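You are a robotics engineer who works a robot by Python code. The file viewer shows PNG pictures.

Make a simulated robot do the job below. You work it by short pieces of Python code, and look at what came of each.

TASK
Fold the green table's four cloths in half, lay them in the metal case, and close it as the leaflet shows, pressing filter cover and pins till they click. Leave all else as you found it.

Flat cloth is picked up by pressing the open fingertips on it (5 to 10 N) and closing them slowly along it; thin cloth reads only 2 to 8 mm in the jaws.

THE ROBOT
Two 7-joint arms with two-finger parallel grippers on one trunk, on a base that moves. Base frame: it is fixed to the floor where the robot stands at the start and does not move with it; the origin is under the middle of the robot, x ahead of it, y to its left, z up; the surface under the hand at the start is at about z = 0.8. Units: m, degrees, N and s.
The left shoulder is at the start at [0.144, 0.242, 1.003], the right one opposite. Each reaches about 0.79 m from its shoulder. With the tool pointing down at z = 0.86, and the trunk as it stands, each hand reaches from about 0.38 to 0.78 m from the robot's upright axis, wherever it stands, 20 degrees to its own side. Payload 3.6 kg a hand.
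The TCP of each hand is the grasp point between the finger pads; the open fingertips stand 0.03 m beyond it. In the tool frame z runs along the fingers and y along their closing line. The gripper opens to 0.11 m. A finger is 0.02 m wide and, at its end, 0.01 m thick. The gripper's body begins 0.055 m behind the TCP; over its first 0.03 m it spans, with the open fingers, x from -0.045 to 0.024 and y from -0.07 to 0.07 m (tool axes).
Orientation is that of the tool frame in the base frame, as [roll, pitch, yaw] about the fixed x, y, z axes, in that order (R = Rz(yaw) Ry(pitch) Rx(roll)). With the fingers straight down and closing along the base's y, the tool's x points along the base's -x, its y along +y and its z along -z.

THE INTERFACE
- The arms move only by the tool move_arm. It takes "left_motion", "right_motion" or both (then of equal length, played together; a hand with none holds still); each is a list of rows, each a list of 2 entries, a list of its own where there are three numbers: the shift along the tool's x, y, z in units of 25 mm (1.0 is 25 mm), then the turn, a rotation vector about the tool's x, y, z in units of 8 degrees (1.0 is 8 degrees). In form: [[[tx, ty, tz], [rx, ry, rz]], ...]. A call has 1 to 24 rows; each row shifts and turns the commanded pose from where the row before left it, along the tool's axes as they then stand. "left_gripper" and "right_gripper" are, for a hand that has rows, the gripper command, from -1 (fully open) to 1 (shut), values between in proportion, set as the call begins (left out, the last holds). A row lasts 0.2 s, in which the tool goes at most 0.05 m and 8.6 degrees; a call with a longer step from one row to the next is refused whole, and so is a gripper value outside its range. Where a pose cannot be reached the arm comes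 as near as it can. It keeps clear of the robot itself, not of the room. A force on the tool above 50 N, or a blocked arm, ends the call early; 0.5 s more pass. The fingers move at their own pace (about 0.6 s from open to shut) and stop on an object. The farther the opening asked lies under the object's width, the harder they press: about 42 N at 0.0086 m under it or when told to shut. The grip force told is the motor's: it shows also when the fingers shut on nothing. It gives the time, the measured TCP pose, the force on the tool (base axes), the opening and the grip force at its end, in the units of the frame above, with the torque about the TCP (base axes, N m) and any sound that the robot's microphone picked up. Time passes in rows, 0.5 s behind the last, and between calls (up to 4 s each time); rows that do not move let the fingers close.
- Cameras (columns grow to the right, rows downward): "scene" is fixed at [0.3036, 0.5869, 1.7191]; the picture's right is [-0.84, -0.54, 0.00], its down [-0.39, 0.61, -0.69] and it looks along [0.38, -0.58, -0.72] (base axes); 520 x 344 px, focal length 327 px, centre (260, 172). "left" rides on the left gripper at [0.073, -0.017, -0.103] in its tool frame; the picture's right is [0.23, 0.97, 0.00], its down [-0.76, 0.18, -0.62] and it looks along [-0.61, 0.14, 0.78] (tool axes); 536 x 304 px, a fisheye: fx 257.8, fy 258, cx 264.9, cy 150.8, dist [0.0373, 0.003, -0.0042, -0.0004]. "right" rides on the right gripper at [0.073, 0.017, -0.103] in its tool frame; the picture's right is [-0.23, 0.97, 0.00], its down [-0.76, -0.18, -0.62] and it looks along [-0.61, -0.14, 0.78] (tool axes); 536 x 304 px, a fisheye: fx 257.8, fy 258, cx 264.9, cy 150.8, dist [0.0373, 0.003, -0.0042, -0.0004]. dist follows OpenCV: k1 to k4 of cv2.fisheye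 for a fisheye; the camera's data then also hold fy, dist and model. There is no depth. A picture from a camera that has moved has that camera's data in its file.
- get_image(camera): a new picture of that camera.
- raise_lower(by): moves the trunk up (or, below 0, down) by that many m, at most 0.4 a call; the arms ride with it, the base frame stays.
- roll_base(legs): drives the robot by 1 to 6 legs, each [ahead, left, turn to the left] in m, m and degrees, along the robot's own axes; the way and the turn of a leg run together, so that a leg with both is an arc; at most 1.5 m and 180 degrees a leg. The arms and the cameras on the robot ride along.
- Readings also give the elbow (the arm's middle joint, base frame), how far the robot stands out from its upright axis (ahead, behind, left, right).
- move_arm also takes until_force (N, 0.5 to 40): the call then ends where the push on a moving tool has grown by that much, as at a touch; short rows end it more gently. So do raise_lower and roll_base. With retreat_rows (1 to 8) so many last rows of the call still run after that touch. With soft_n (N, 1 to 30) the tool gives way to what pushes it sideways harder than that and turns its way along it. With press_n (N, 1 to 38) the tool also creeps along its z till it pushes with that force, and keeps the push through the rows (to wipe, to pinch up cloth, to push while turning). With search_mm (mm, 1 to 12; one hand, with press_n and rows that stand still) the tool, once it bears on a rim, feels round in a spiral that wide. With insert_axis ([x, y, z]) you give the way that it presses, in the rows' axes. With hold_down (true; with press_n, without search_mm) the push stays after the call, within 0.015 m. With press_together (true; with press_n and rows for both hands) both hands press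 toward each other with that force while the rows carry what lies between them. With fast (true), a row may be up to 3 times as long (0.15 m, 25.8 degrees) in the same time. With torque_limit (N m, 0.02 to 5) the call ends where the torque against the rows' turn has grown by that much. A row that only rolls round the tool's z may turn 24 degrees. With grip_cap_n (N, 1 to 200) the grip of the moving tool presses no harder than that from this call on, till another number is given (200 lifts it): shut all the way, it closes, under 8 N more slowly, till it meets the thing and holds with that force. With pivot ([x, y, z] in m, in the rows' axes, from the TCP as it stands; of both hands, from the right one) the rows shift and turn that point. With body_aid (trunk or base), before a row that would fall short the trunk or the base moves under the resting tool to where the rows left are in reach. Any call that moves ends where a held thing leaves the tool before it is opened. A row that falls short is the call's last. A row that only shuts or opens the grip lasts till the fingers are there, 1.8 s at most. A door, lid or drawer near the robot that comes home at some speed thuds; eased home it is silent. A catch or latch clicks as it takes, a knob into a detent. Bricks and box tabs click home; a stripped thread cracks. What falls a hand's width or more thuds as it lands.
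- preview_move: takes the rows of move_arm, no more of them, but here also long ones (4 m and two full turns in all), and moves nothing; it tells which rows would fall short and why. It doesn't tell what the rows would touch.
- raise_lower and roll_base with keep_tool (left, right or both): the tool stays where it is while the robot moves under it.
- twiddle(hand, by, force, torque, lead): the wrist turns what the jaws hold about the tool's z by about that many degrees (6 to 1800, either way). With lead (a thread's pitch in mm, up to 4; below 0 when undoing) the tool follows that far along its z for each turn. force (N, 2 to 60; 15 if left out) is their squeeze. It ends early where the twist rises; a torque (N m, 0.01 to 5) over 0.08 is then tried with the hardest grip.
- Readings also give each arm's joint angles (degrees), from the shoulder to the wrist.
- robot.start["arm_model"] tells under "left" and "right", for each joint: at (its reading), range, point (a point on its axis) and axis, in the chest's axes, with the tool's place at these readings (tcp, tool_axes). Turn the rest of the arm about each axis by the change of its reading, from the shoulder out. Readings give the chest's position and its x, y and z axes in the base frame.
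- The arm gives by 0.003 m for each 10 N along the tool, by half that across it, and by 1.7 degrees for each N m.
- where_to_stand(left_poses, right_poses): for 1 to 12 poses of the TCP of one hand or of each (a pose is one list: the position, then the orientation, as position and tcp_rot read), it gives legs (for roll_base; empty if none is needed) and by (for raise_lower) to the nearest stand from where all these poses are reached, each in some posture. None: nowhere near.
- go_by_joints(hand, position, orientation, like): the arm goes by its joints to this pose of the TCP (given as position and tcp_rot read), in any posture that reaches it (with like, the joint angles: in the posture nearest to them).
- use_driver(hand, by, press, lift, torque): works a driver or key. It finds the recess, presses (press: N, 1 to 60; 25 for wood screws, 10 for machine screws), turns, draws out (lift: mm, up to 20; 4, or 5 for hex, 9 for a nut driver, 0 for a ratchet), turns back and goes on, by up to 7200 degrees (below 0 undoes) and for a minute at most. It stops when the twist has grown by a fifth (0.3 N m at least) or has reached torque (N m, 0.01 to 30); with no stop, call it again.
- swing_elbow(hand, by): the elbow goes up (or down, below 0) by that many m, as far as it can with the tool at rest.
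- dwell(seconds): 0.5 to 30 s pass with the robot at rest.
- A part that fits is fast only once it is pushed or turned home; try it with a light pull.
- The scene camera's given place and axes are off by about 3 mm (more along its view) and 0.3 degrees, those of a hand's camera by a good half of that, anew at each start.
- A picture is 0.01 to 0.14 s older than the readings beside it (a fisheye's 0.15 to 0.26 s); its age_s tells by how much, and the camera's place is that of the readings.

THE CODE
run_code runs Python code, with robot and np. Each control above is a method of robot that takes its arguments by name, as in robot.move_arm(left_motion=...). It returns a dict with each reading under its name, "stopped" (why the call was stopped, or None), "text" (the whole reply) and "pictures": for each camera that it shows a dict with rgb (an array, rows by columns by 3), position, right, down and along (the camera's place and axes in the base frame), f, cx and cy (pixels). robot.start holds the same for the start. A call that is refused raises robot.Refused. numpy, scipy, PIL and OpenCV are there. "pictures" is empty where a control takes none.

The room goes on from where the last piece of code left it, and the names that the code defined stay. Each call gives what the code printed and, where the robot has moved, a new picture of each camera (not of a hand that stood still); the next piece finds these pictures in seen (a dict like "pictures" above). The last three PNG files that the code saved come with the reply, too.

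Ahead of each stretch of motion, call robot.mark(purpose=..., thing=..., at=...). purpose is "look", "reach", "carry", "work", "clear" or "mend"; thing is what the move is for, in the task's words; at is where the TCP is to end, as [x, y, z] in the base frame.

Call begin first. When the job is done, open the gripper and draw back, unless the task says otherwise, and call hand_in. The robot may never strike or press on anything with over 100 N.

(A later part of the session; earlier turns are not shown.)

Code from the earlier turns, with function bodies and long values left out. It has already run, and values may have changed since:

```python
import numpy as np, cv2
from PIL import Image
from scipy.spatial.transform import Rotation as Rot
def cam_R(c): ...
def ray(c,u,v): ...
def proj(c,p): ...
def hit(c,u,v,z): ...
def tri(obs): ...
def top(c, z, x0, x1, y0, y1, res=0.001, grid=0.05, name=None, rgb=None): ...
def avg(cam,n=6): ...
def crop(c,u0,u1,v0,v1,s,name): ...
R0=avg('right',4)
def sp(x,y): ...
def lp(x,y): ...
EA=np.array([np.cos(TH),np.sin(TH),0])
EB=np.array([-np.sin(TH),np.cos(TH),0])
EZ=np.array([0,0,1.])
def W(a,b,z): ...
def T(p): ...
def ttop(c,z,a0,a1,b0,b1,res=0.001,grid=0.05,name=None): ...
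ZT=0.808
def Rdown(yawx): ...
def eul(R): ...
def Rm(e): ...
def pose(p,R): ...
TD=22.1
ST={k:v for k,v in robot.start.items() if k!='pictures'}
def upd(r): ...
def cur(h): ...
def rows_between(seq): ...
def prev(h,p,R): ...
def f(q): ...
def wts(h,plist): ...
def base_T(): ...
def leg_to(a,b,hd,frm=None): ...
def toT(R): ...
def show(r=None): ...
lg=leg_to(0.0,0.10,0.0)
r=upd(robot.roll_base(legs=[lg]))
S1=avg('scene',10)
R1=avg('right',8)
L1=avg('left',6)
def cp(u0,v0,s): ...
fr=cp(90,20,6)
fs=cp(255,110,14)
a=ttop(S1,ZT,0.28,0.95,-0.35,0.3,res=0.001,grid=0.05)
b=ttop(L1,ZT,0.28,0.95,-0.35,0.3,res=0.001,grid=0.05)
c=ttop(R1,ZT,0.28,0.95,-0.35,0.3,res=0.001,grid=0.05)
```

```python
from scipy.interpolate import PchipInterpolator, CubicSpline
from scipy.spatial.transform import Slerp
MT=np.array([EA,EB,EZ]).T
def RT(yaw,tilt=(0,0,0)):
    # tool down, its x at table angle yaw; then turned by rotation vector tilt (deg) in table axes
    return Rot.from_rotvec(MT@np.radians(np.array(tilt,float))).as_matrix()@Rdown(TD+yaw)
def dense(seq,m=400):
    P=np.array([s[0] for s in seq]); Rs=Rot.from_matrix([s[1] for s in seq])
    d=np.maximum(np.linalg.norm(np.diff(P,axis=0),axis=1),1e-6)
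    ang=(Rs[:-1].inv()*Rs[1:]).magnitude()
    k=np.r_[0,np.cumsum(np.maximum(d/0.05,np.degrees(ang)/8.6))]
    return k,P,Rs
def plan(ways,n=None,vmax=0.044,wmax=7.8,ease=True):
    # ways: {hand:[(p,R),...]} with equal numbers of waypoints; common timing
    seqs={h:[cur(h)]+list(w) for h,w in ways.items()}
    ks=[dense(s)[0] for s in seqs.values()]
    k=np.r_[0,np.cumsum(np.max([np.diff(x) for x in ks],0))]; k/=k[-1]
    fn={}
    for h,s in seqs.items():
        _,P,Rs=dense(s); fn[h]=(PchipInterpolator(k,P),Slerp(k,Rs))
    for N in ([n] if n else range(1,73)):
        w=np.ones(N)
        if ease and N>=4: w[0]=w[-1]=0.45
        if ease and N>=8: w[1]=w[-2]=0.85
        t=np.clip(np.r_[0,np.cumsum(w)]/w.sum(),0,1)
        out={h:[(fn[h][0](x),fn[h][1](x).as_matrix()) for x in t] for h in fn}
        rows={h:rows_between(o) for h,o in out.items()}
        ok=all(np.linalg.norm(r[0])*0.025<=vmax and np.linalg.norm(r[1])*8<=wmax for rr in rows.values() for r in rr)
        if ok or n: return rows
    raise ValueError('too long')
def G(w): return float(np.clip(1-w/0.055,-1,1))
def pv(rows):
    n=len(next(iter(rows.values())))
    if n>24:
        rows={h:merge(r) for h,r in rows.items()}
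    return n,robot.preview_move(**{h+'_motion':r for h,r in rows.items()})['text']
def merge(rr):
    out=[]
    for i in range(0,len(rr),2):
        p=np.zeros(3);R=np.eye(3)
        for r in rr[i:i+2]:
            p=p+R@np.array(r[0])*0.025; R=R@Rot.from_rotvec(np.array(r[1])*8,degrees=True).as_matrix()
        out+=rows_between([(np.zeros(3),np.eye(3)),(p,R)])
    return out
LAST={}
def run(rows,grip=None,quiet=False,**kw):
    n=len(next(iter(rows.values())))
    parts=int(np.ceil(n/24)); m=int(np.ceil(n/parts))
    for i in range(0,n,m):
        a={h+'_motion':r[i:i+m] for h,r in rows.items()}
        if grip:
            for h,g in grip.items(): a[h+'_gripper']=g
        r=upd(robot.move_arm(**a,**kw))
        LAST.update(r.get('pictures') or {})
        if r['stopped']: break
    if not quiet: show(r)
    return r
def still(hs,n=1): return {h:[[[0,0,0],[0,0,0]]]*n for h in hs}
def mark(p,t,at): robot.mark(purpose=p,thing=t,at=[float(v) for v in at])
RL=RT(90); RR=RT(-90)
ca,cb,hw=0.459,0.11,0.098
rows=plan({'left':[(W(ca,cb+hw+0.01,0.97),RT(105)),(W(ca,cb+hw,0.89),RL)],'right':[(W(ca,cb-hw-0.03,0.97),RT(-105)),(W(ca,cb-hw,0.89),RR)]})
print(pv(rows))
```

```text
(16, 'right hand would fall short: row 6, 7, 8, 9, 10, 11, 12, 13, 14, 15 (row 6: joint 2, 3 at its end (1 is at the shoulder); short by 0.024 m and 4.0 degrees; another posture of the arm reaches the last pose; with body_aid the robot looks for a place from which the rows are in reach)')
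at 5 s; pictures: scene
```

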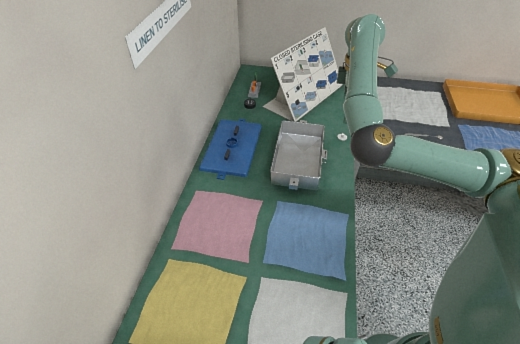

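```python
AM=robot.start['arm_model']
def chest_now(): return np.array(ST['chest position'],float),np.array(ST['chest axes'],float).T
def chest_at(a,b,hd,z=None,pitch=None,off=None):
    p0,C0=chest_now(); x,y,th=ST['robot x, y, heading']
    if off is None: off=np.hypot(p0[0]-x,p0[1]-y)
    if pitch is None: pitch=np.degrees(np.arcsin(-C0[2,0]))
    if z is None: z=p0[2]
    C=Rot.from_euler('yz',[pitch,hd+TD],degrees=True).as_matrix()
    t=np.radians(hd); return W(a+off*np.cos(t),b+off*np.sin(t),z),C
def rotm(ax,t):
    K=np.array([[0,-ax[2],ax[1]],[ax[2],0,-ax[0]],[-ax[1],ax[0],0]]); return np.eye(3)+np.sin(t)*K+(1-np.cos(t))*K@K
_M={h:dict(at=np.array(m['at']),ax=np.array(m['axis'])/np.linalg.norm(m['axis'],axis=1)[:,None],pt=np.array(m['point']),tcp=np.array(m['tcp']),R=Rot.from_matrix(np.array(m['tool_axes']).T).as_matrix(),rg=np.array(m['range'])) for h,m in AM.items()}
def fk(h,q,ch=None):
    m=_M[h]; cp_,C=chest_now() if ch is None else ch
    R=C.copy(); t=cp_.copy(); pts=[];axs=[]
    for i in range(7):
        pts.append(R@m['pt'][i]+t); axs.append(R@m['ax'][i])
        Ri=rotm(m['ax'][i],np.radians(q[i]-m['at'][i])); t=t+R@(m['pt'][i]-Ri@m['pt'][i]); R=R@Ri
    return R@m['tcp']+t,R@m['R'],np.array(pts),np.array(axs)
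def ik(h,p,R,q0,ch=None,it=60,center=0.0):
    m=_M[h]; q=np.array(q0,float)
    for i in range(it):
        pp,RRr,pts,axs=fk(h,q,ch)
        e=np.r_[p-pp,0.3*Rot.from_matrix(R@RRr.T).as_rotvec()]
        if np.linalg.norm(e)<1e-5 and not center: break
        J=np.vstack([np.cross(axs,pp-pts).T,0.3*axs.T])
        Ji=J.T@np.linalg.inv(J@J.T+1e-4*np.eye(6))
        dq=np.degrees(Ji@e)
        if center and i<it-10:
            u=(q-m['rg'].mean(1))/(np.diff(m['rg'],axis=1)[:,0]/2)
            dq+=(np.eye(7)-Ji@J)@(-center*u**5)
        s=np.abs(dq).max(); 
        if s>15: dq*=15/s
        q=np.clip(q+dq,m['rg'][:,0],m['rg'][:,1])
    pp,RRr,pts,axs=fk(h,q,ch)
    err=np.linalg.norm(np.r_[p-pp,0.3*Rot.from_matrix(R@RRr.T).as_rotvec()])
    return q,err,pts
def margin(h,q): 
    rg=_M[h]['rg']; return np.min(np.r_[q-rg[:,0],rg[:,1]-q])
def sols(h,p,R,ch=None,n=40,seed=0):
    rs=np.random.RandomState(seed); rg=_M[h]['rg']; out=[]
    for _ in range(n):
        q,e,pts=ik(h,p,R,rs.uniform(rg[:,0],rg[:,1]),ch,it=80,center=15)
        if e<1e-3 and not any(np.abs(q-o[0]).max()<12 for o in out): out.append((q,margin(h,q),T(pts[3])))
    return sorted(out,key=lambda o:-o[1])
for h in('left','right'):
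    p,R,pts,_=fk(h,ST[h+'_joint angles']); print(h,p-cur(h)[0],np.round(T(pts),3).tolist())
    print(np.linalg.norm(pts[3]-pts[1]),np.linalg.norm(pts[5]-pts[3]),np.linalg.norm(p-pts[5]))
for h,p,R in [('left',W(ca,cb+hw,0.84),RL),('right',W(ca,cb-hw,0.84),RR)]:
    print(h)
    for s in sols(h,p,R): print(np.round(s[0]),round(s[1]),np.round(s[2],2))
```

```text
left [-0.00029179 -0.00058699  0.00107992] [[0.064, 0.275, 1.207], [0.064, 0.343, 1.207], [0.115, 0.414, 1.239], [0.258, 0.562, 1.319], [0.333, 0.504, 1.338], [0.447, 0.346, 1.354], [0.448, 0.346, 1.299]]
0.3133518465676943 0.2894953968176513 0.18998806148257372
right [-0.00027655 -0.00038715  0.00070067] [[0.063, -0.073, 1.207], [0.063, -0.141, 1.206], [0.154, -0.125, 1.222], [0.369, -0.116, 1.269], [0.401, -0.197, 1.312], [0.407, -0.375, 1.392], [0.407, -0.376, 1.337]]
0.3133613615232796 0.28954239186851666 0.19002123829372775
left
[  67.   27.  -81.   94.   95. -104.    8.] 50 [0.32 0.46 1.06]
[  84.   26. -105.   94.  100.  -83.    6.] 42 [0.35 0.45 1.13]
[  82.   27. -101.   94. -131.   87.  136.] 33 [0.34 0.46 1.12]
[  30.   -2.  -22.   94.   74. -156.    2.] 8 [0.21 0.32 0.93]
[  28.  -11.  -13.   94.   61. -156.   -9.] 8 [0.2  0.28 0.93]
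[ 30.  -3. -21.  94. 119. 156.  47.] 8 [0.21 0.31 0.93]
right
[  67.   24.  -82.   92.   95. -104.   10.] 47 [ 0.32 -0.24  1.06]
[  85.   23. -106.   92.  101.  -83.    7.] 41 [ 0.35 -0.24  1.13]
[  48.   17.  -55.   92.   89. -129.   11.] 35 [ 0.28 -0.21  0.99]
[  82.   24. -102.   92. -131.   87.  137.] 33 [ 0.35 -0.24  1.12]
[  33.   -1.  -27.   92.   75. -153.    4.] 11 [ 0.22 -0.12  0.94]
[ 32.  -2. -26.  92. 125. 153.  54.] 11 [ 0.22 -0.12  0.93]
at 5 s; pictures: none, as the robot has not moved
```

```python
pR=W(ca,cb-hw-0.005,0.95)
qt,e,pts=ik('right',pR,RR,[85,30,-95,92,100,-95,9],center=10); print(np.round(qt),e,T(pts[3]))
q0=np.array(ST['right_joint angles'])
for s in np.linspace(0,1,11):
    p,R,pts,_=fk('right',q0+s*(qt-q0)); print(round(s,1),np.round(T(p),3),np.round(toT(R)[:,2],2),'elb',np.round(T(pts[3]),2),'wr',np.round(T(pts[5]),2))
```

```text
[  89.   28.  -91.  101.  114. -104.   16.] 4.014602807639115e-16 [ 0.34959548 -0.26004816  1.16320237]
0.0 [ 0.407 -0.377  1.202] [-0.   -0.01 -1.  ] elb [ 0.37 -0.12  1.27] wr [ 0.41 -0.38  1.39]
0.1 [ 0.346 -0.441  1.286] [-0.17 -0.46 -0.87] elb [ 0.37 -0.13  1.27] wr [ 0.38 -0.35  1.45]
0.2 [ 0.296 -0.466  1.408] [-0.33 -0.81 -0.48] elb [ 0.37 -0.15  1.26] wr [ 0.36 -0.31  1.5 ]
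0.3 [ 0.27  -0.425  1.548] [-0.43 -0.9   0.1 ] elb [ 0.37 -0.16  1.26] wr [ 0.35 -0.25  1.53]
0.4 [ 0.279 -0.307  1.662] [-0.41 -0.62  0.66] elb [ 0.37 -0.17  1.25] wr [ 0.36 -0.19  1.54]
0.5 [ 0.327 -0.137  1.704] [-0.25 -0.08  0.97] elb [ 0.37 -0.18  1.24] wr [ 0.37 -0.12  1.52]
0.6 [0.4   0.036 1.643] [0.01 0.51 0.86] elb [ 0.37 -0.2   1.23] wr [ 0.4  -0.06  1.48]
0.7 [0.469 0.157 1.487] [0.24 0.9  0.37] elb [ 0.37 -0.21  1.21] wr [ 0.42 -0.01  1.42]
0.8 [0.507 0.187 1.281] [ 0.32  0.91 -0.28] elb [ 0.36 -0.23  1.2 ] wr [0.45 0.01 1.33]
0.9 [0.5   0.127 1.086] [ 0.21  0.55 -0.81] elb [ 0.36 -0.24  1.18] wr [0.46 0.02 1.24]
1.0 [0.459 0.007 0.95 ] [ 0.  0. -1.] elb [ 0.35 -0.26  1.16] wr [0.46 0.01 1.14]
at 5 s; pictures: none, as the robot has not moved
```

```python
pR=W(ca,cb-hw-0.02,1.02)
qt,e,pts=ik('right',pR,RR,[85,30,-80,92,110,-110,9],center=10); print(np.round(qt),e,T(pts[3]))
mark('reach','white cloth',W(ca,cb-hw,0.84))
try:
    r=upd(robot.go_by_joints(hand='right',position=[float(v) for v in pR],orientation=[float(v) for v in eul(RR)],like=[float(v) for v in qt])); show(r)
except robot.Refused as e: print('refused',e)
```

```text
[ 100.   31.  -92.  104.  126. -107.   17.] 5.265925059905657e-16 [ 0.34623397 -0.27457518  1.21649951]
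t 10.8 base [-0.003  0.106 -0.3  ] chest [0.044 0.103 1.209] pitch 7.4 travel [-0.322, 0.441] out [0.53, 0.31, 0.53, 0.44]
left [0.4484 0.3473 1.1631] x [-1.    -0.005 -0.002] z [ 0.002 -0.003 -1.   ] F [ 0.1  0.1 -0.1] M [-0.01  0.01  0.  ] w 0.11 0.1 elb [0.258 0.563 1.318] q [129.1, 49.7, -104.2, 105.3, 150.9, -116.1, 93.1]
right [ 0.4598 -0.0081  1.0197] x [-0.002 -1.     0.002] z [-0.    -0.002 -1.   ] F [-0.1 -0.1 -0.3] M [ 0.   -0.02  0.  ] w 0.11 0.0 elb [ 0.345 -0.274  1.22 ] q [100.4, 30.7, -93.2, 103.6, 125.9, -106.5, 16.6]
at 11 s; pictures: scene, right
```

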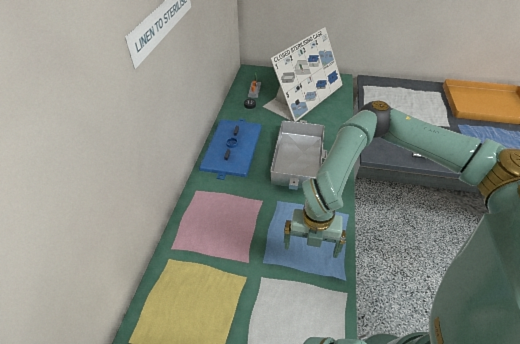

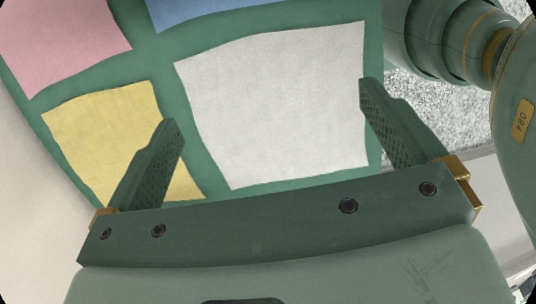

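```python
R2=avg('right',4)
ttop(R2,ZT,0.28,0.95,-0.1,0.3,res=0.0006,grid=0.025,name='top.png')
crop(R2,300,536,0,220,5,'R.png')
rows=plan({'left':[(W(ca,cb+hw+0.01,0.95),RT(100)),(W(ca,cb+hw,0.865),RL)],'right':[(W(ca,cb-hw-0.003,0.91),RR),(W(ca,cb-hw,0.865),RR)]})
print(pv(rows))
```

```text
(14, 'every row is in reach')
at 11 s; pictures: scene, top.png, R.png
```

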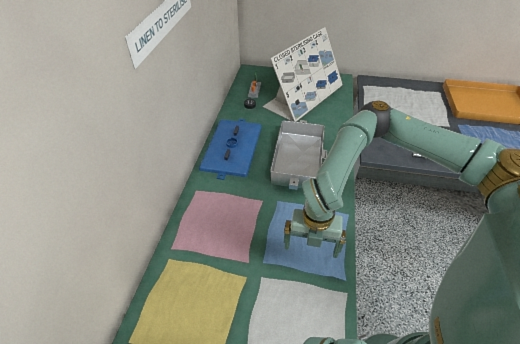

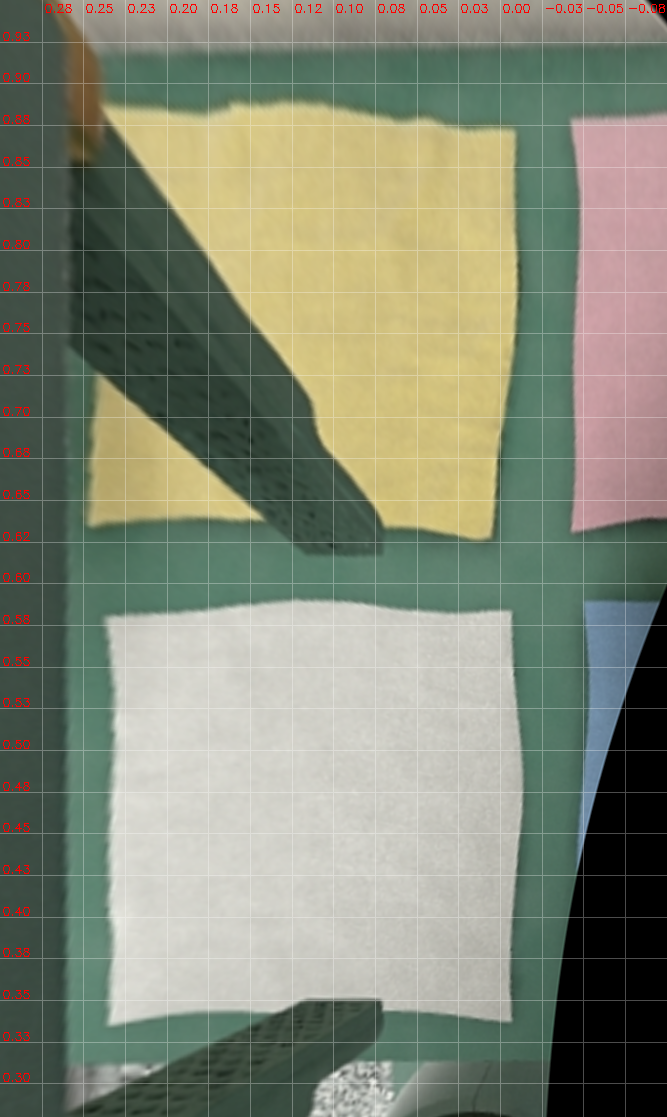

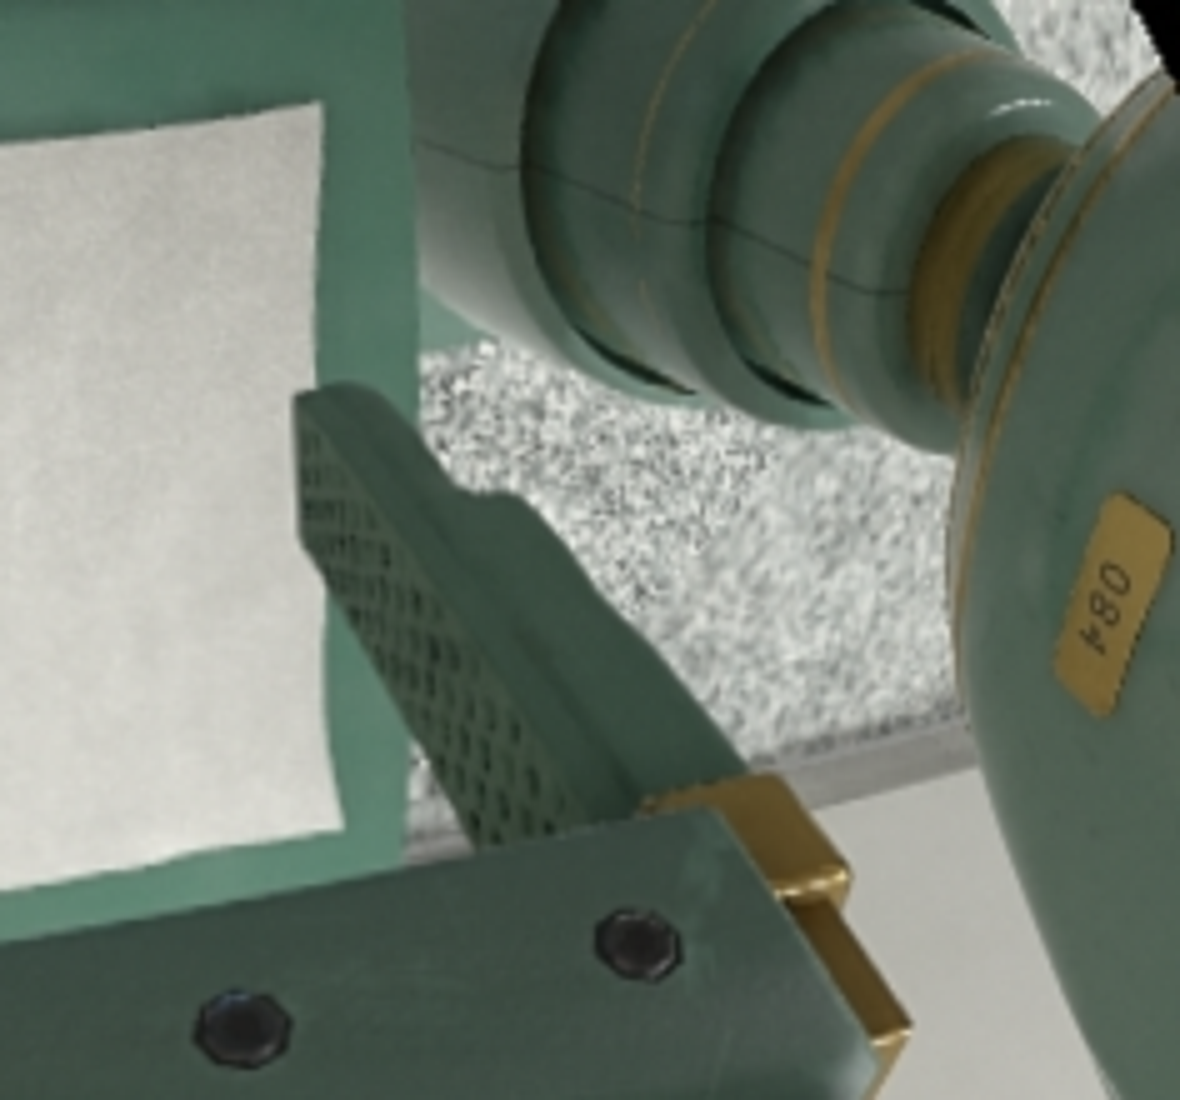

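```python
ca,cb=0.461,0.112
rows=plan({'left':[(W(ca,cb+hw+0.01,0.95),RT(100)),(W(ca,cb+hw,0.852),RL)],'right':[(W(ca,cb-hw-0.003,0.91),RR),(W(ca,cb-hw,0.852),RR)]})
mark('reach','white cloth',W(ca,cb+hw,0.84))
r=run(rows,grip={'left':G(0.05),'right':G(0.05)})
```

```text
> left joints allow a turn about the tool's z of: [180.0, -160.0]
  > right joints allow a turn about the tool's z of: [180.0, -180.0]
t 14.8 base [-0.003  0.106 -0.3  ] chest [0.045 0.103 1.209] pitch 7.4 travel [-0.322, 0.441] out [0.52, 0.31, 0.42, 0.41]
left [0.4617 0.2099 0.8533] x [ 0.002  1.    -0.002] z [ 0.002 -0.002 -1.   ] F [-0.  -0.1 -0.1] M [ 0.01 -0.    0.  ] w 0.0498 0.1 elb [0.331 0.464 1.093] q [74.1, 27.8, -88.7, 94.7, 98.8, -98.7, 8.4]
right [0.4599 0.0142 0.8521] x [ 0.002 -1.    -0.002] z [-0.     0.002 -1.   ] F [-0.3  0.1  0.1] M [-0.02 -0.04  0.  ] w 0.05 0.1 elb [ 0.344 -0.242  1.113] q [79.7, 24.4, -96.4, 93.2, 100.3, -92.4, 9.0]
at 15 s; pictures: scene, right, left
```

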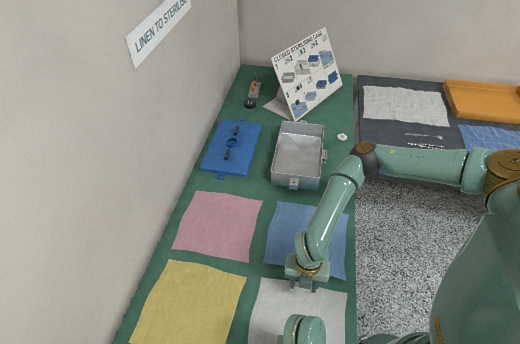

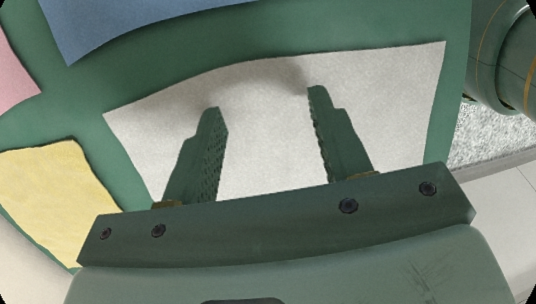

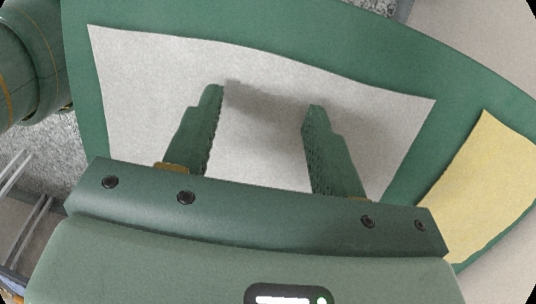

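```python
def hv(z=ZT,da=0.16,name='top.png',res=0.0005,cams=None):
    out=[]
    for h in('left','right'):
        c=cams[h] if cams else avg(h,2); t=T(cur(h)[0])
        b0,b1=(t[1]-0.1,t[1]+0.07) if h=='left' else (t[1]-0.07,t[1]+0.1)
        im=ttop(c,z,t[0]-da,t[0]+da,b0,b1,res=res,grid=0.02)
        cv2.drawMarker(im,(int((b1-t[1])/res),int(da/res)),(255,0,0),cv2.MARKER_CROSS,20,1)
        out.append(im)
    n=min(o.shape[0] for o in out)
    Image.fromarray(np.hstack([o[:n] for o in out])).save(name)
hv()
for h,pp in [('left',[(87.5,24.5),(436,99)]),('right',[(103,114),(446,41)])]:
    print(h,[np.round(T(hit(seen[h],*p,ZT)),4) for p in pp],T(cur(h)[0]))
```

```text
left [array([0.3399, 0.2407, 0.808 ]), array([0.5797, 0.2423, 0.808 ])] [0.46169896 0.20992082 0.8533    ]
right [array([ 0.5786, -0.0041,  0.808 ]), array([ 0.3369, -0.0053,  0.808 ])] [0.45993621 0.01420446 0.8521    ]
at 15 s; pictures: top.png
```

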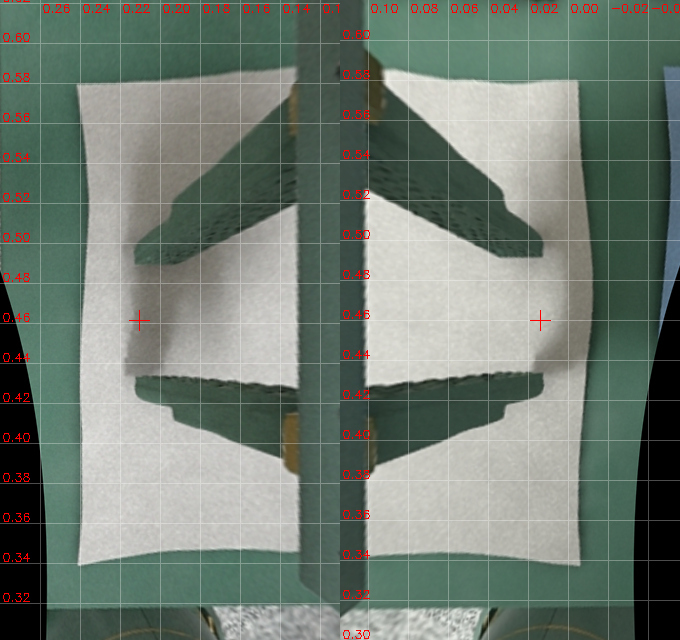

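```python
mark('reach','white cloth',W(ca,cb+hw,0.836))
dn=[[[0,0,0.25],[0,0,0]],[[0,0,0.1],[0,0,0]]]+[[[0,0,0],[0,0,0]]]*3
r=run({'left':dn,'right':dn},press_n=7)
```

```text
> left joints allow a turn about the tool's z of: [180.0, -160.0]
  > right joints allow a turn about the tool's z of: [170.0, -180.0]
t 16.2 base [-0.003  0.106 -0.3  ] chest [0.044 0.103 1.209] pitch 7.4 travel [-0.322, 0.441] out [0.52, 0.31, 0.42, 0.41]
left [0.4613 0.2104 0.8316] x [-0.     1.    -0.002] z [ 0.    -0.002 -1.   ] F [-0.3 -0.1  0.9] M [ 0.01 -0.02  0.  ] w 0.0496 0.1 elb [0.326 0.46  1.081] q [71.7, 27.1, -88.9, 92.5, 95.7, -96.4, 6.4]
right [0.4598 0.0145 0.8306] x [ 0.002 -1.    -0.002] z [-0.     0.002 -1.   ] F [-0.3 -0.1 -0.3] M [ 0.02 -0.03  0.  ] w 0.05 0.1 elb [ 0.342 -0.238  1.1  ] q [77.1, 23.6, -96.7, 90.7, 97.5, -90.4, 7.1]
at 16 s; pictures: scene, right, left
```

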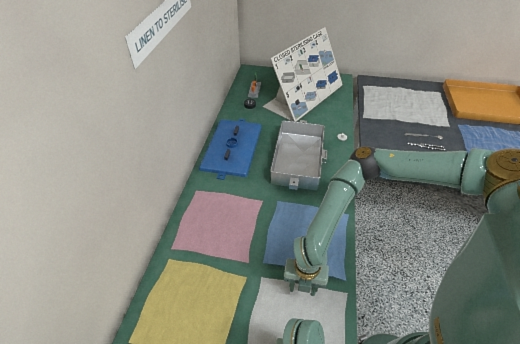

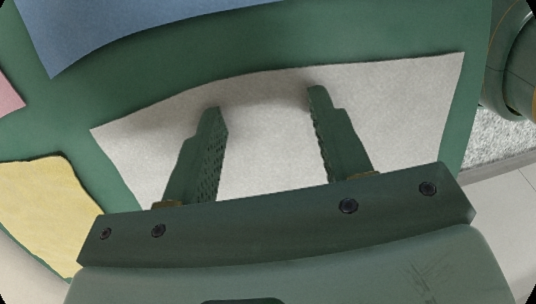

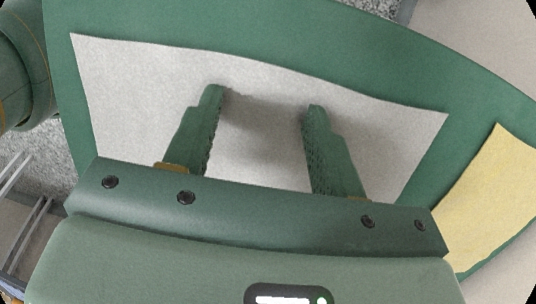

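```python
r=run(still(['left','right'],5),press_n=7)
```

```text
> left joints allow a turn about the tool's z of: [180.0, -160.0]
  > right joints allow a turn about the tool's z of: [170.0, -180.0]
t 17.4 base [-0.003  0.106 -0.3  ] chest [0.043 0.103 1.209] pitch 7.4 travel [-0.322, 0.441] out [0.52, 0.31, 0.42, 0.41]
left [0.4611 0.2103 0.8313] x [ 0.  1. -0.] z [ 0.002  0.    -1.   ] F [1.4 0.8 5.8] M [ 0.07 -0.02 -0.02] w 0.0496 0.1 elb [0.327 0.46  1.081] q [71.6, 27.0, -89.0, 92.3, 95.6, -96.4, 6.3]
right [0.4602 0.0145 0.8294] x [ 0.002 -1.     0.   ] z [ 0.003  0.    -1.   ] F [ 0.1 -0.9  8.5] M [-0.08  0.01  0.  ] w 0.05 0.1 elb [ 0.341 -0.237  1.099] q [77.0, 23.5, -96.7, 90.4, 97.2, -90.3, 7.0]
at 17 s; pictures: scene
```

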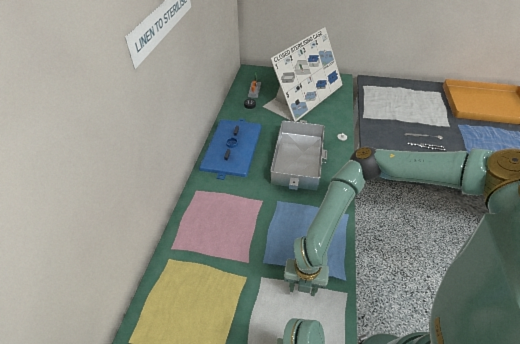

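```python
ZT=0.801
mark('work','white cloth',cur('left')[0])
r=run(still(['left','right'],7),grip={'left':1,'right':1},press_n=7,grip_cap_n=25)
```

```text
> left joints allow a turn about the tool's z of: [170.0, -160.0]
  > right joints allow a turn about the tool's z of: [170.0, -180.0]
t 21.0 base [-0.003  0.106 -0.3  ] chest [0.043 0.103 1.209] pitch 7.4 travel [-0.322, 0.441] out [0.52, 0.31, 0.42, 0.41]
left [0.4604 0.2095 0.8311] x [0.002 1.    0.003] z [-0.003  0.003 -1.   ] F [-3.6  0.4  6.4] M [0.05 0.08 0.03] w 0.0022 25.7 elb [0.327 0.458 1.081] q [71.8, 26.8, -89.1, 92.1, 96.0, -96.7, 6.4]
right [0.4611 0.0148 0.8293] x [-0.    -1.    -0.002] z [ 0.007  0.002 -1.   ] F [3.4 0.4 6.9] M [-0.02 -0.08  0.02] w 0.0022 25.6 elb [ 0.341 -0.237  1.099] q [76.9, 23.5, -96.6, 90.4, 96.8, -90.1, 7.1]
at 21 s; pictures: scene, right, left
```

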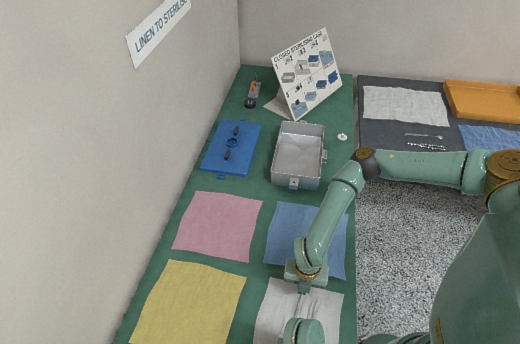

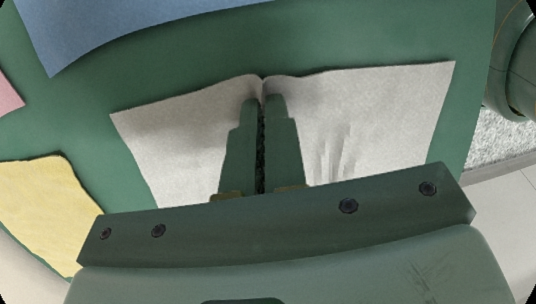

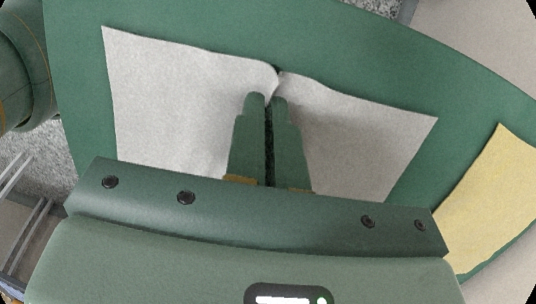

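```python
cl=avg('left',4); cr=avg('right',4); cs=avg('scene',4)
a=Image.fromarray(cl['rgb'][30:200,170:370]).resize((1000,850),Image.BICUBIC); b=Image.fromarray(cr['rgb'][30:200,170:370]).resize((1000,850),Image.BICUBIC)
Image.fromarray(np.hstack([np.array(a),np.array(b)])).save('z.png')
hv(ZT,cams={'left':cl,'right':cr})
crop(cs,240,360,250,344,9,'S.png')
```

```text
at 21 s; pictures: z.png, top.png, S.png
```

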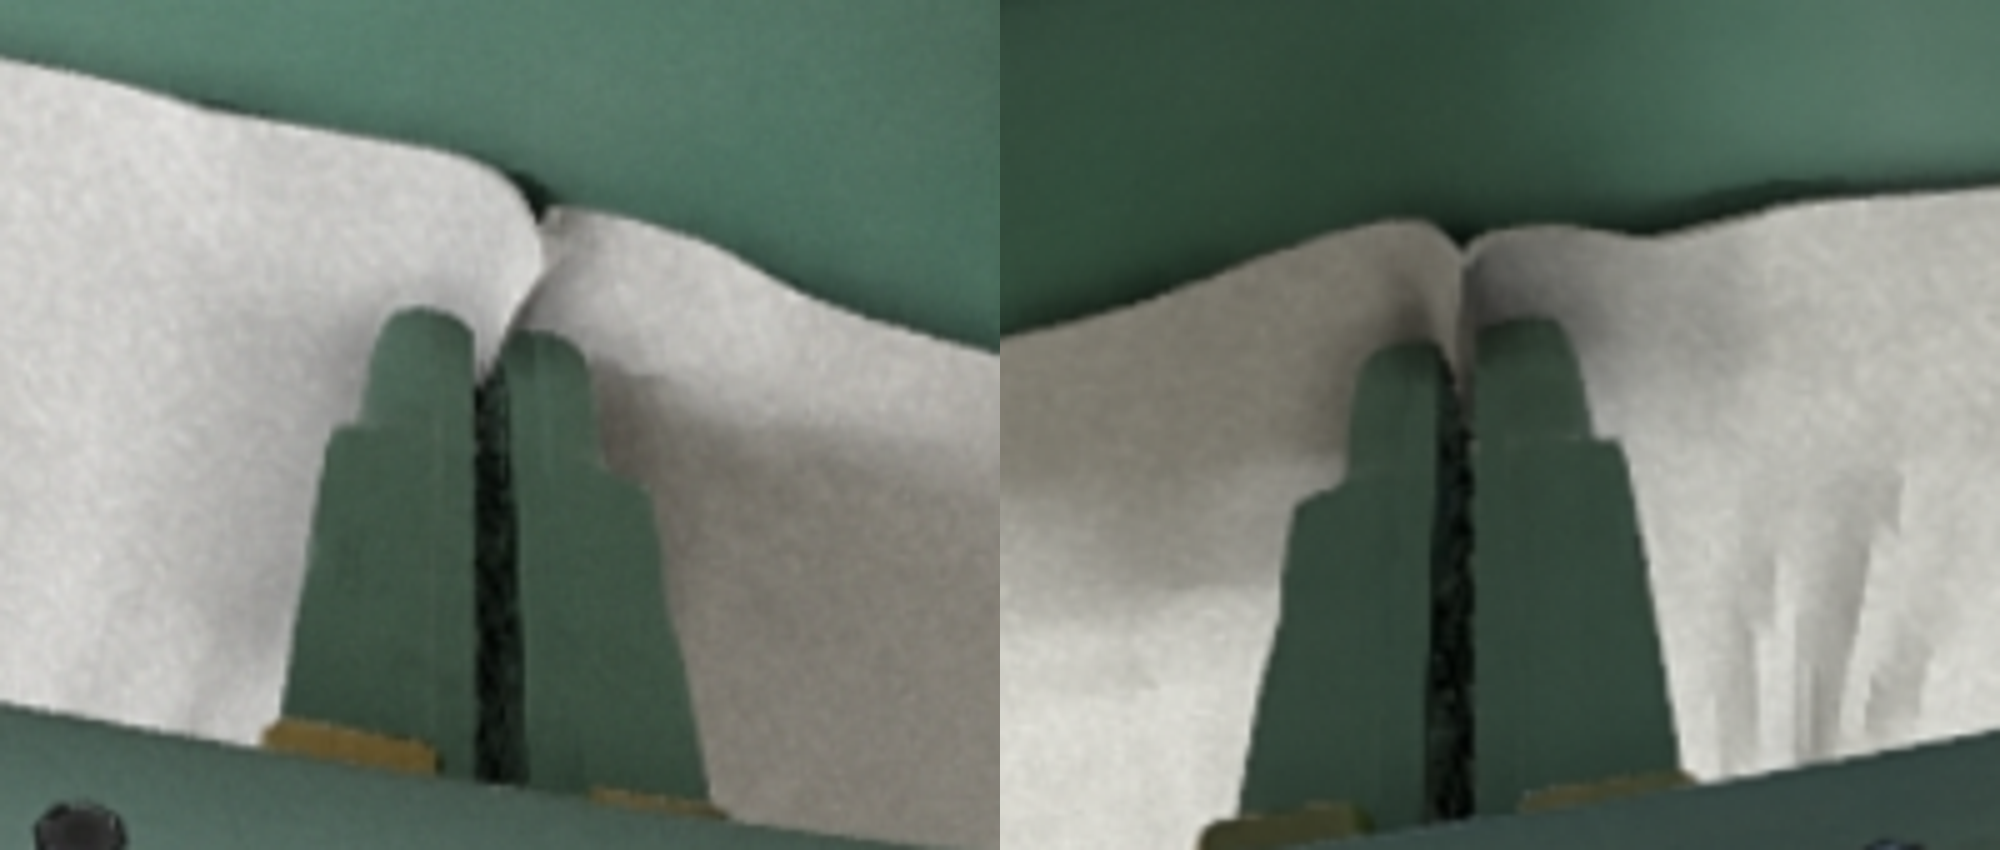

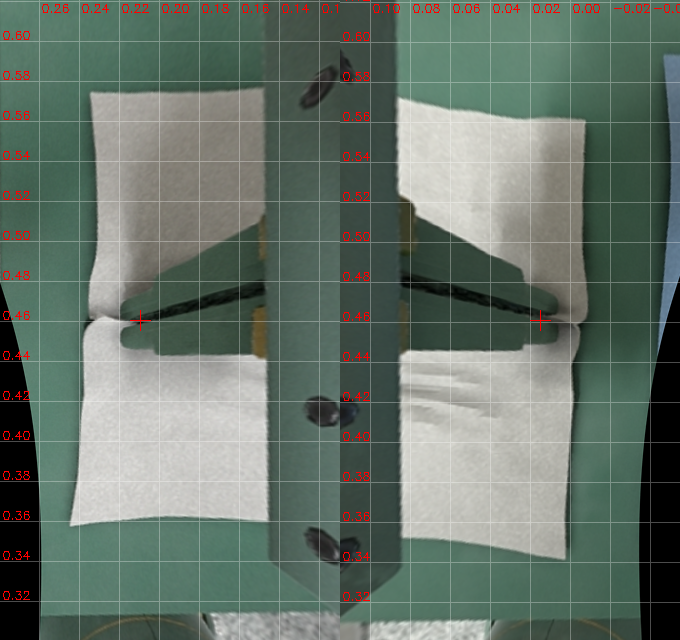

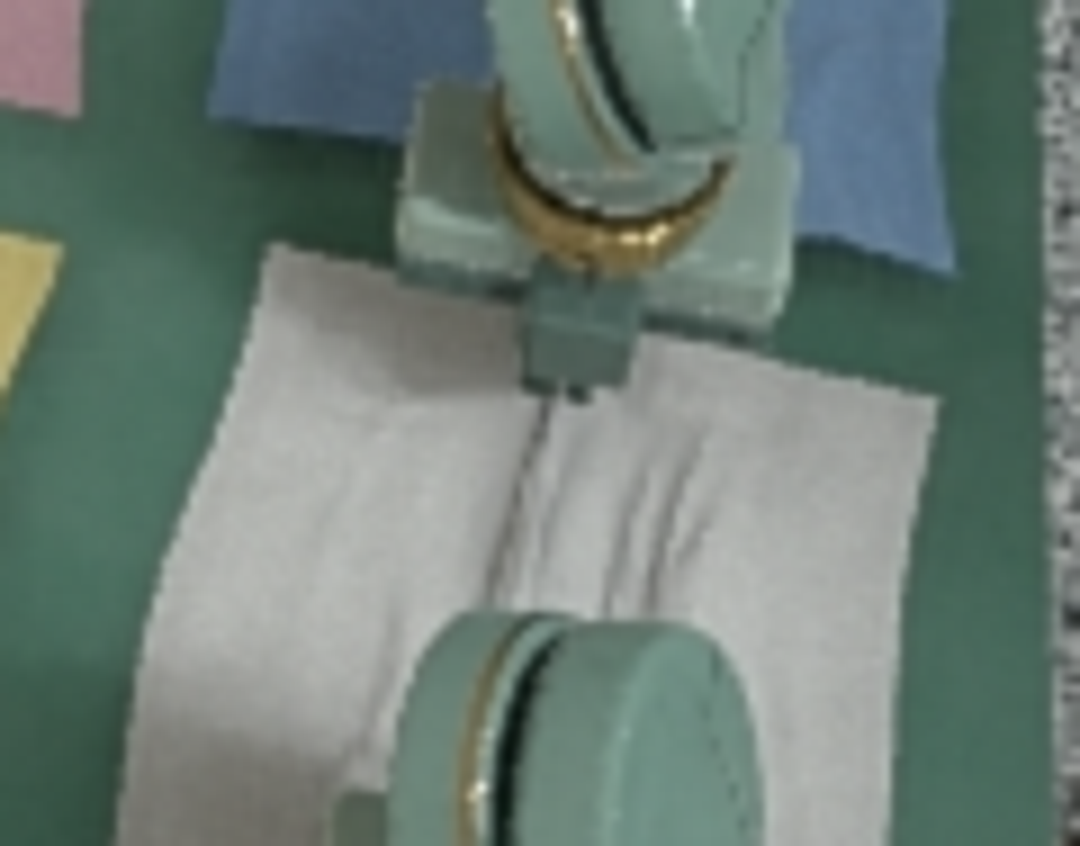

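```python
tl,tr=T(cur('left')[0]),T(cur('right')[0])
rows=plan({'left':[(W(tl[0],tl[1],1.05),RL)],'right':[(W(tr[0],tr[1],1.05),RR)]},n=10)
mark('work','white cloth',W(tl[0],tl[1],1.05))
r=run(rows)
```

```text
> left joints allow a turn about the tool's z of: [220.0, -190.0]
  > right joints allow a turn about the tool's z of: [200.0, -220.0]
t 24.0 base [-0.003  0.106 -0.3  ] chest [0.045 0.103 1.209] pitch 7.4 travel [-0.322, 0.441] out [0.52, 0.31, 0.44, 0.42]
left [0.4604 0.2104 1.0468] x [ 0.002  1.    -0.002] z [ 0.003 -0.002 -1.   ] F [-0.2 -0.2 -0.3] M [-0.02 -0.04  0.  ] w 0.0022 25.7 elb [0.347 0.477 1.22 ] q [99.9, 30.5, -87.5, 103.4, 130.3, -113.8, 20.5]
right [0.4615 0.0143 1.0467] x [ 0.003 -1.     0.003] z [-0.007 -0.004 -1.   ] F [-0.1  0.  -0.4] M [ 0.03 -0.01  0.  ] w 0.0022 25.4 elb [ 0.354 -0.254  1.24 ] q [104.2, 26.6, -93.1, 100.6, 131.0, -108.3, 18.2]
at 24 s; pictures: scene, right, left
```

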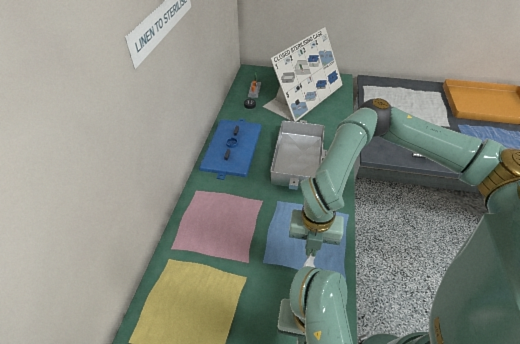

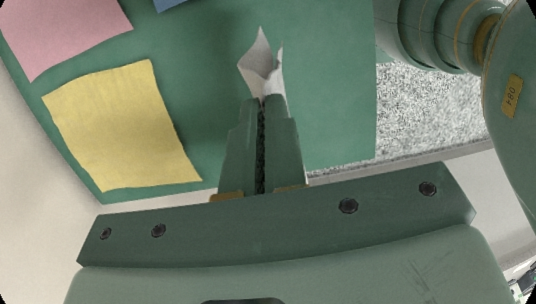

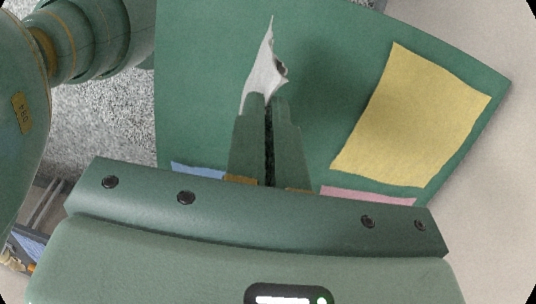

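```python
cl=avg('left',4); cr=avg('right',4); cs=avg('scene',4)
a=Image.fromarray(cl['rgb'][0:150,200:330]).resize((780,900),Image.BICUBIC); b=Image.fromarray(cr['rgb'][0:150,200:330]).resize((780,900),Image.BICUBIC)
Image.fromarray(np.hstack([np.array(a),np.array(b)])).save('z.png')
crop(cs,260,360,220,344,9,'S.png')
```

```text
at 25 s; pictures: z.png, S.png
```

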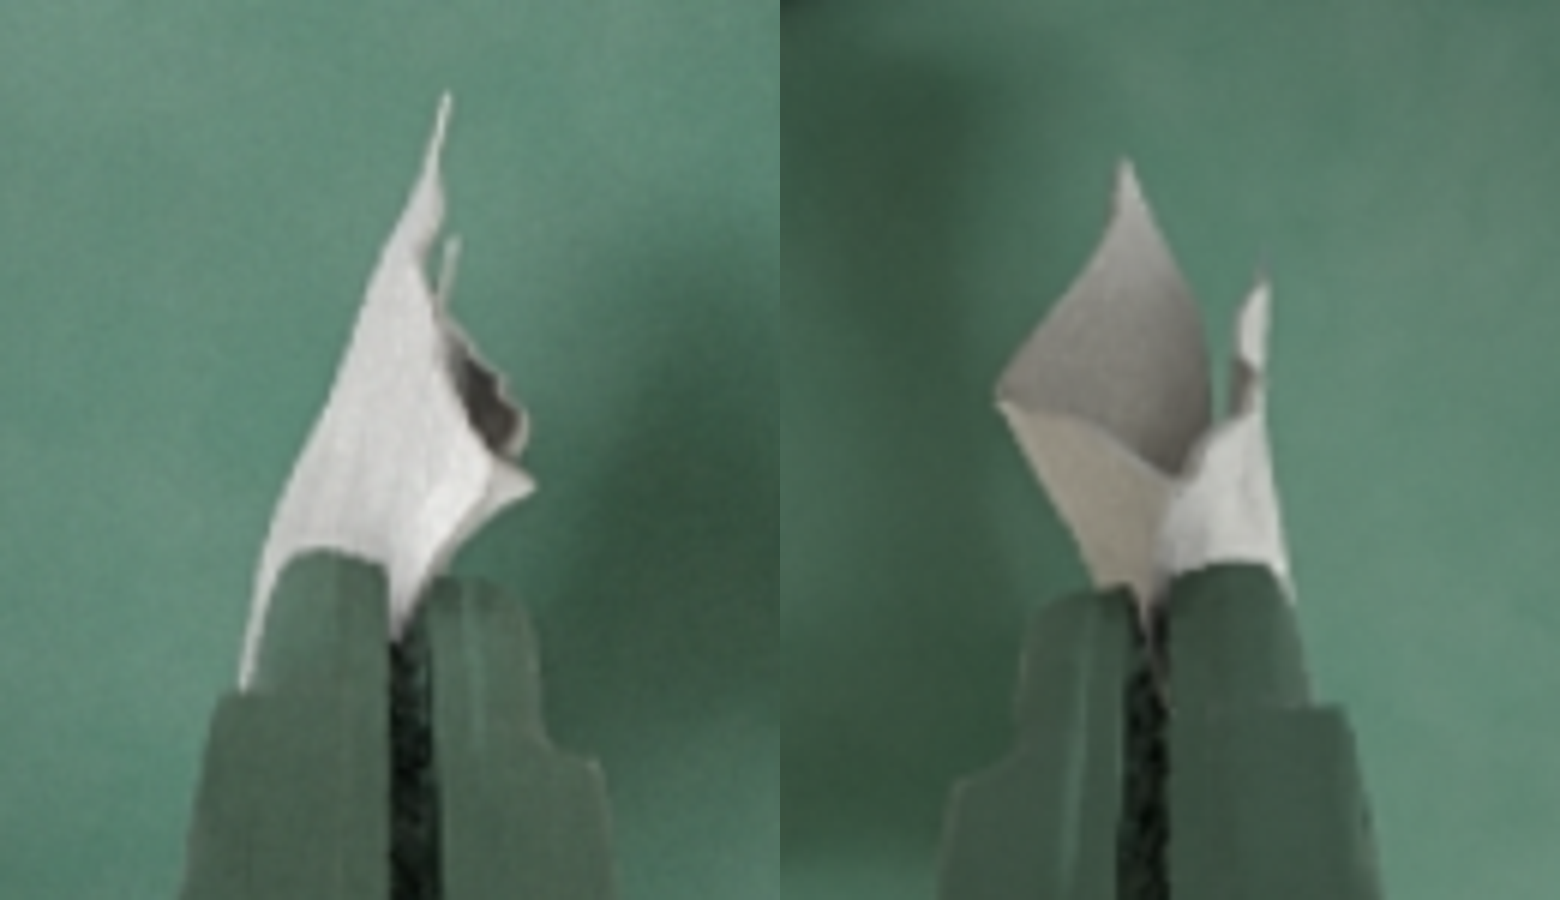

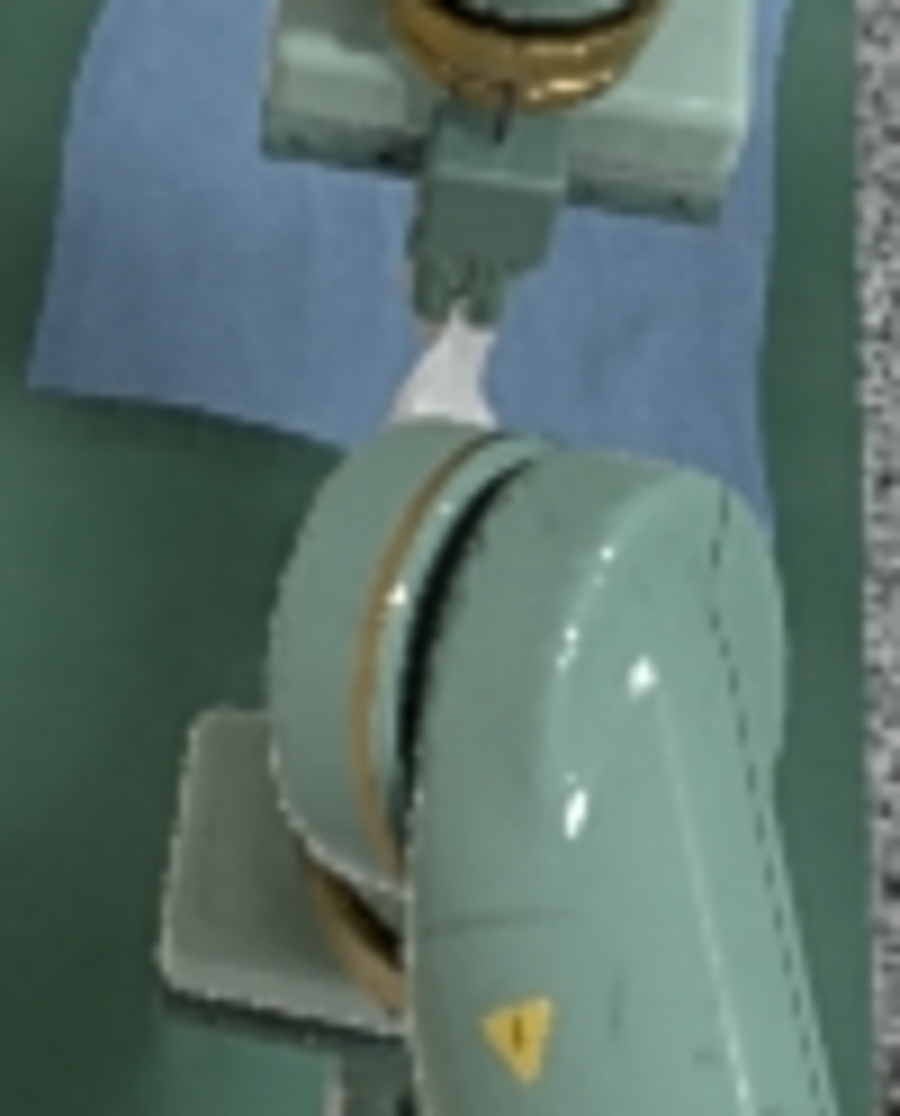

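```python
def circ(im,c,cen,rad,s,col,u0=0,v0=0):
    t=np.linspace(0,2*np.pi,80); P=np.array(cen)+np.c_[rad*np.cos(t),rad*np.sin(t),0*t]
    uv=(proj(c,P)-[u0,v0]+.5)*s-.5
    for a,b in zip(uv[:-1],uv[1:]):
        if np.abs(a).max()<3000 and np.abs(b).max()<3000: cv2.line(im,tuple(np.int32(a)),tuple(np.int32(b)),col,1)
im=np.array(Image.fromarray(cr['rgb'][0:160,360:536]).resize((176*6,160*6),Image.BICUBIC))
x,y,_=ST['robot x, y, heading']
for z,col in [(0.8,(255,0,0)),(0.7,(255,255,0)),(0.6,(0,255,255))]:
    for rad in(0.08,0.12): circ(im,cr,[x,y,z],rad,6,col,360,0)
Image.fromarray(im).save('col.png')
crop(cl,0,170,0,304,4,'L.png')
crop(cs,345,520,130,260,8,'S.png')
```

```text
at 25 s; pictures: col.png, L.png, S.png
```

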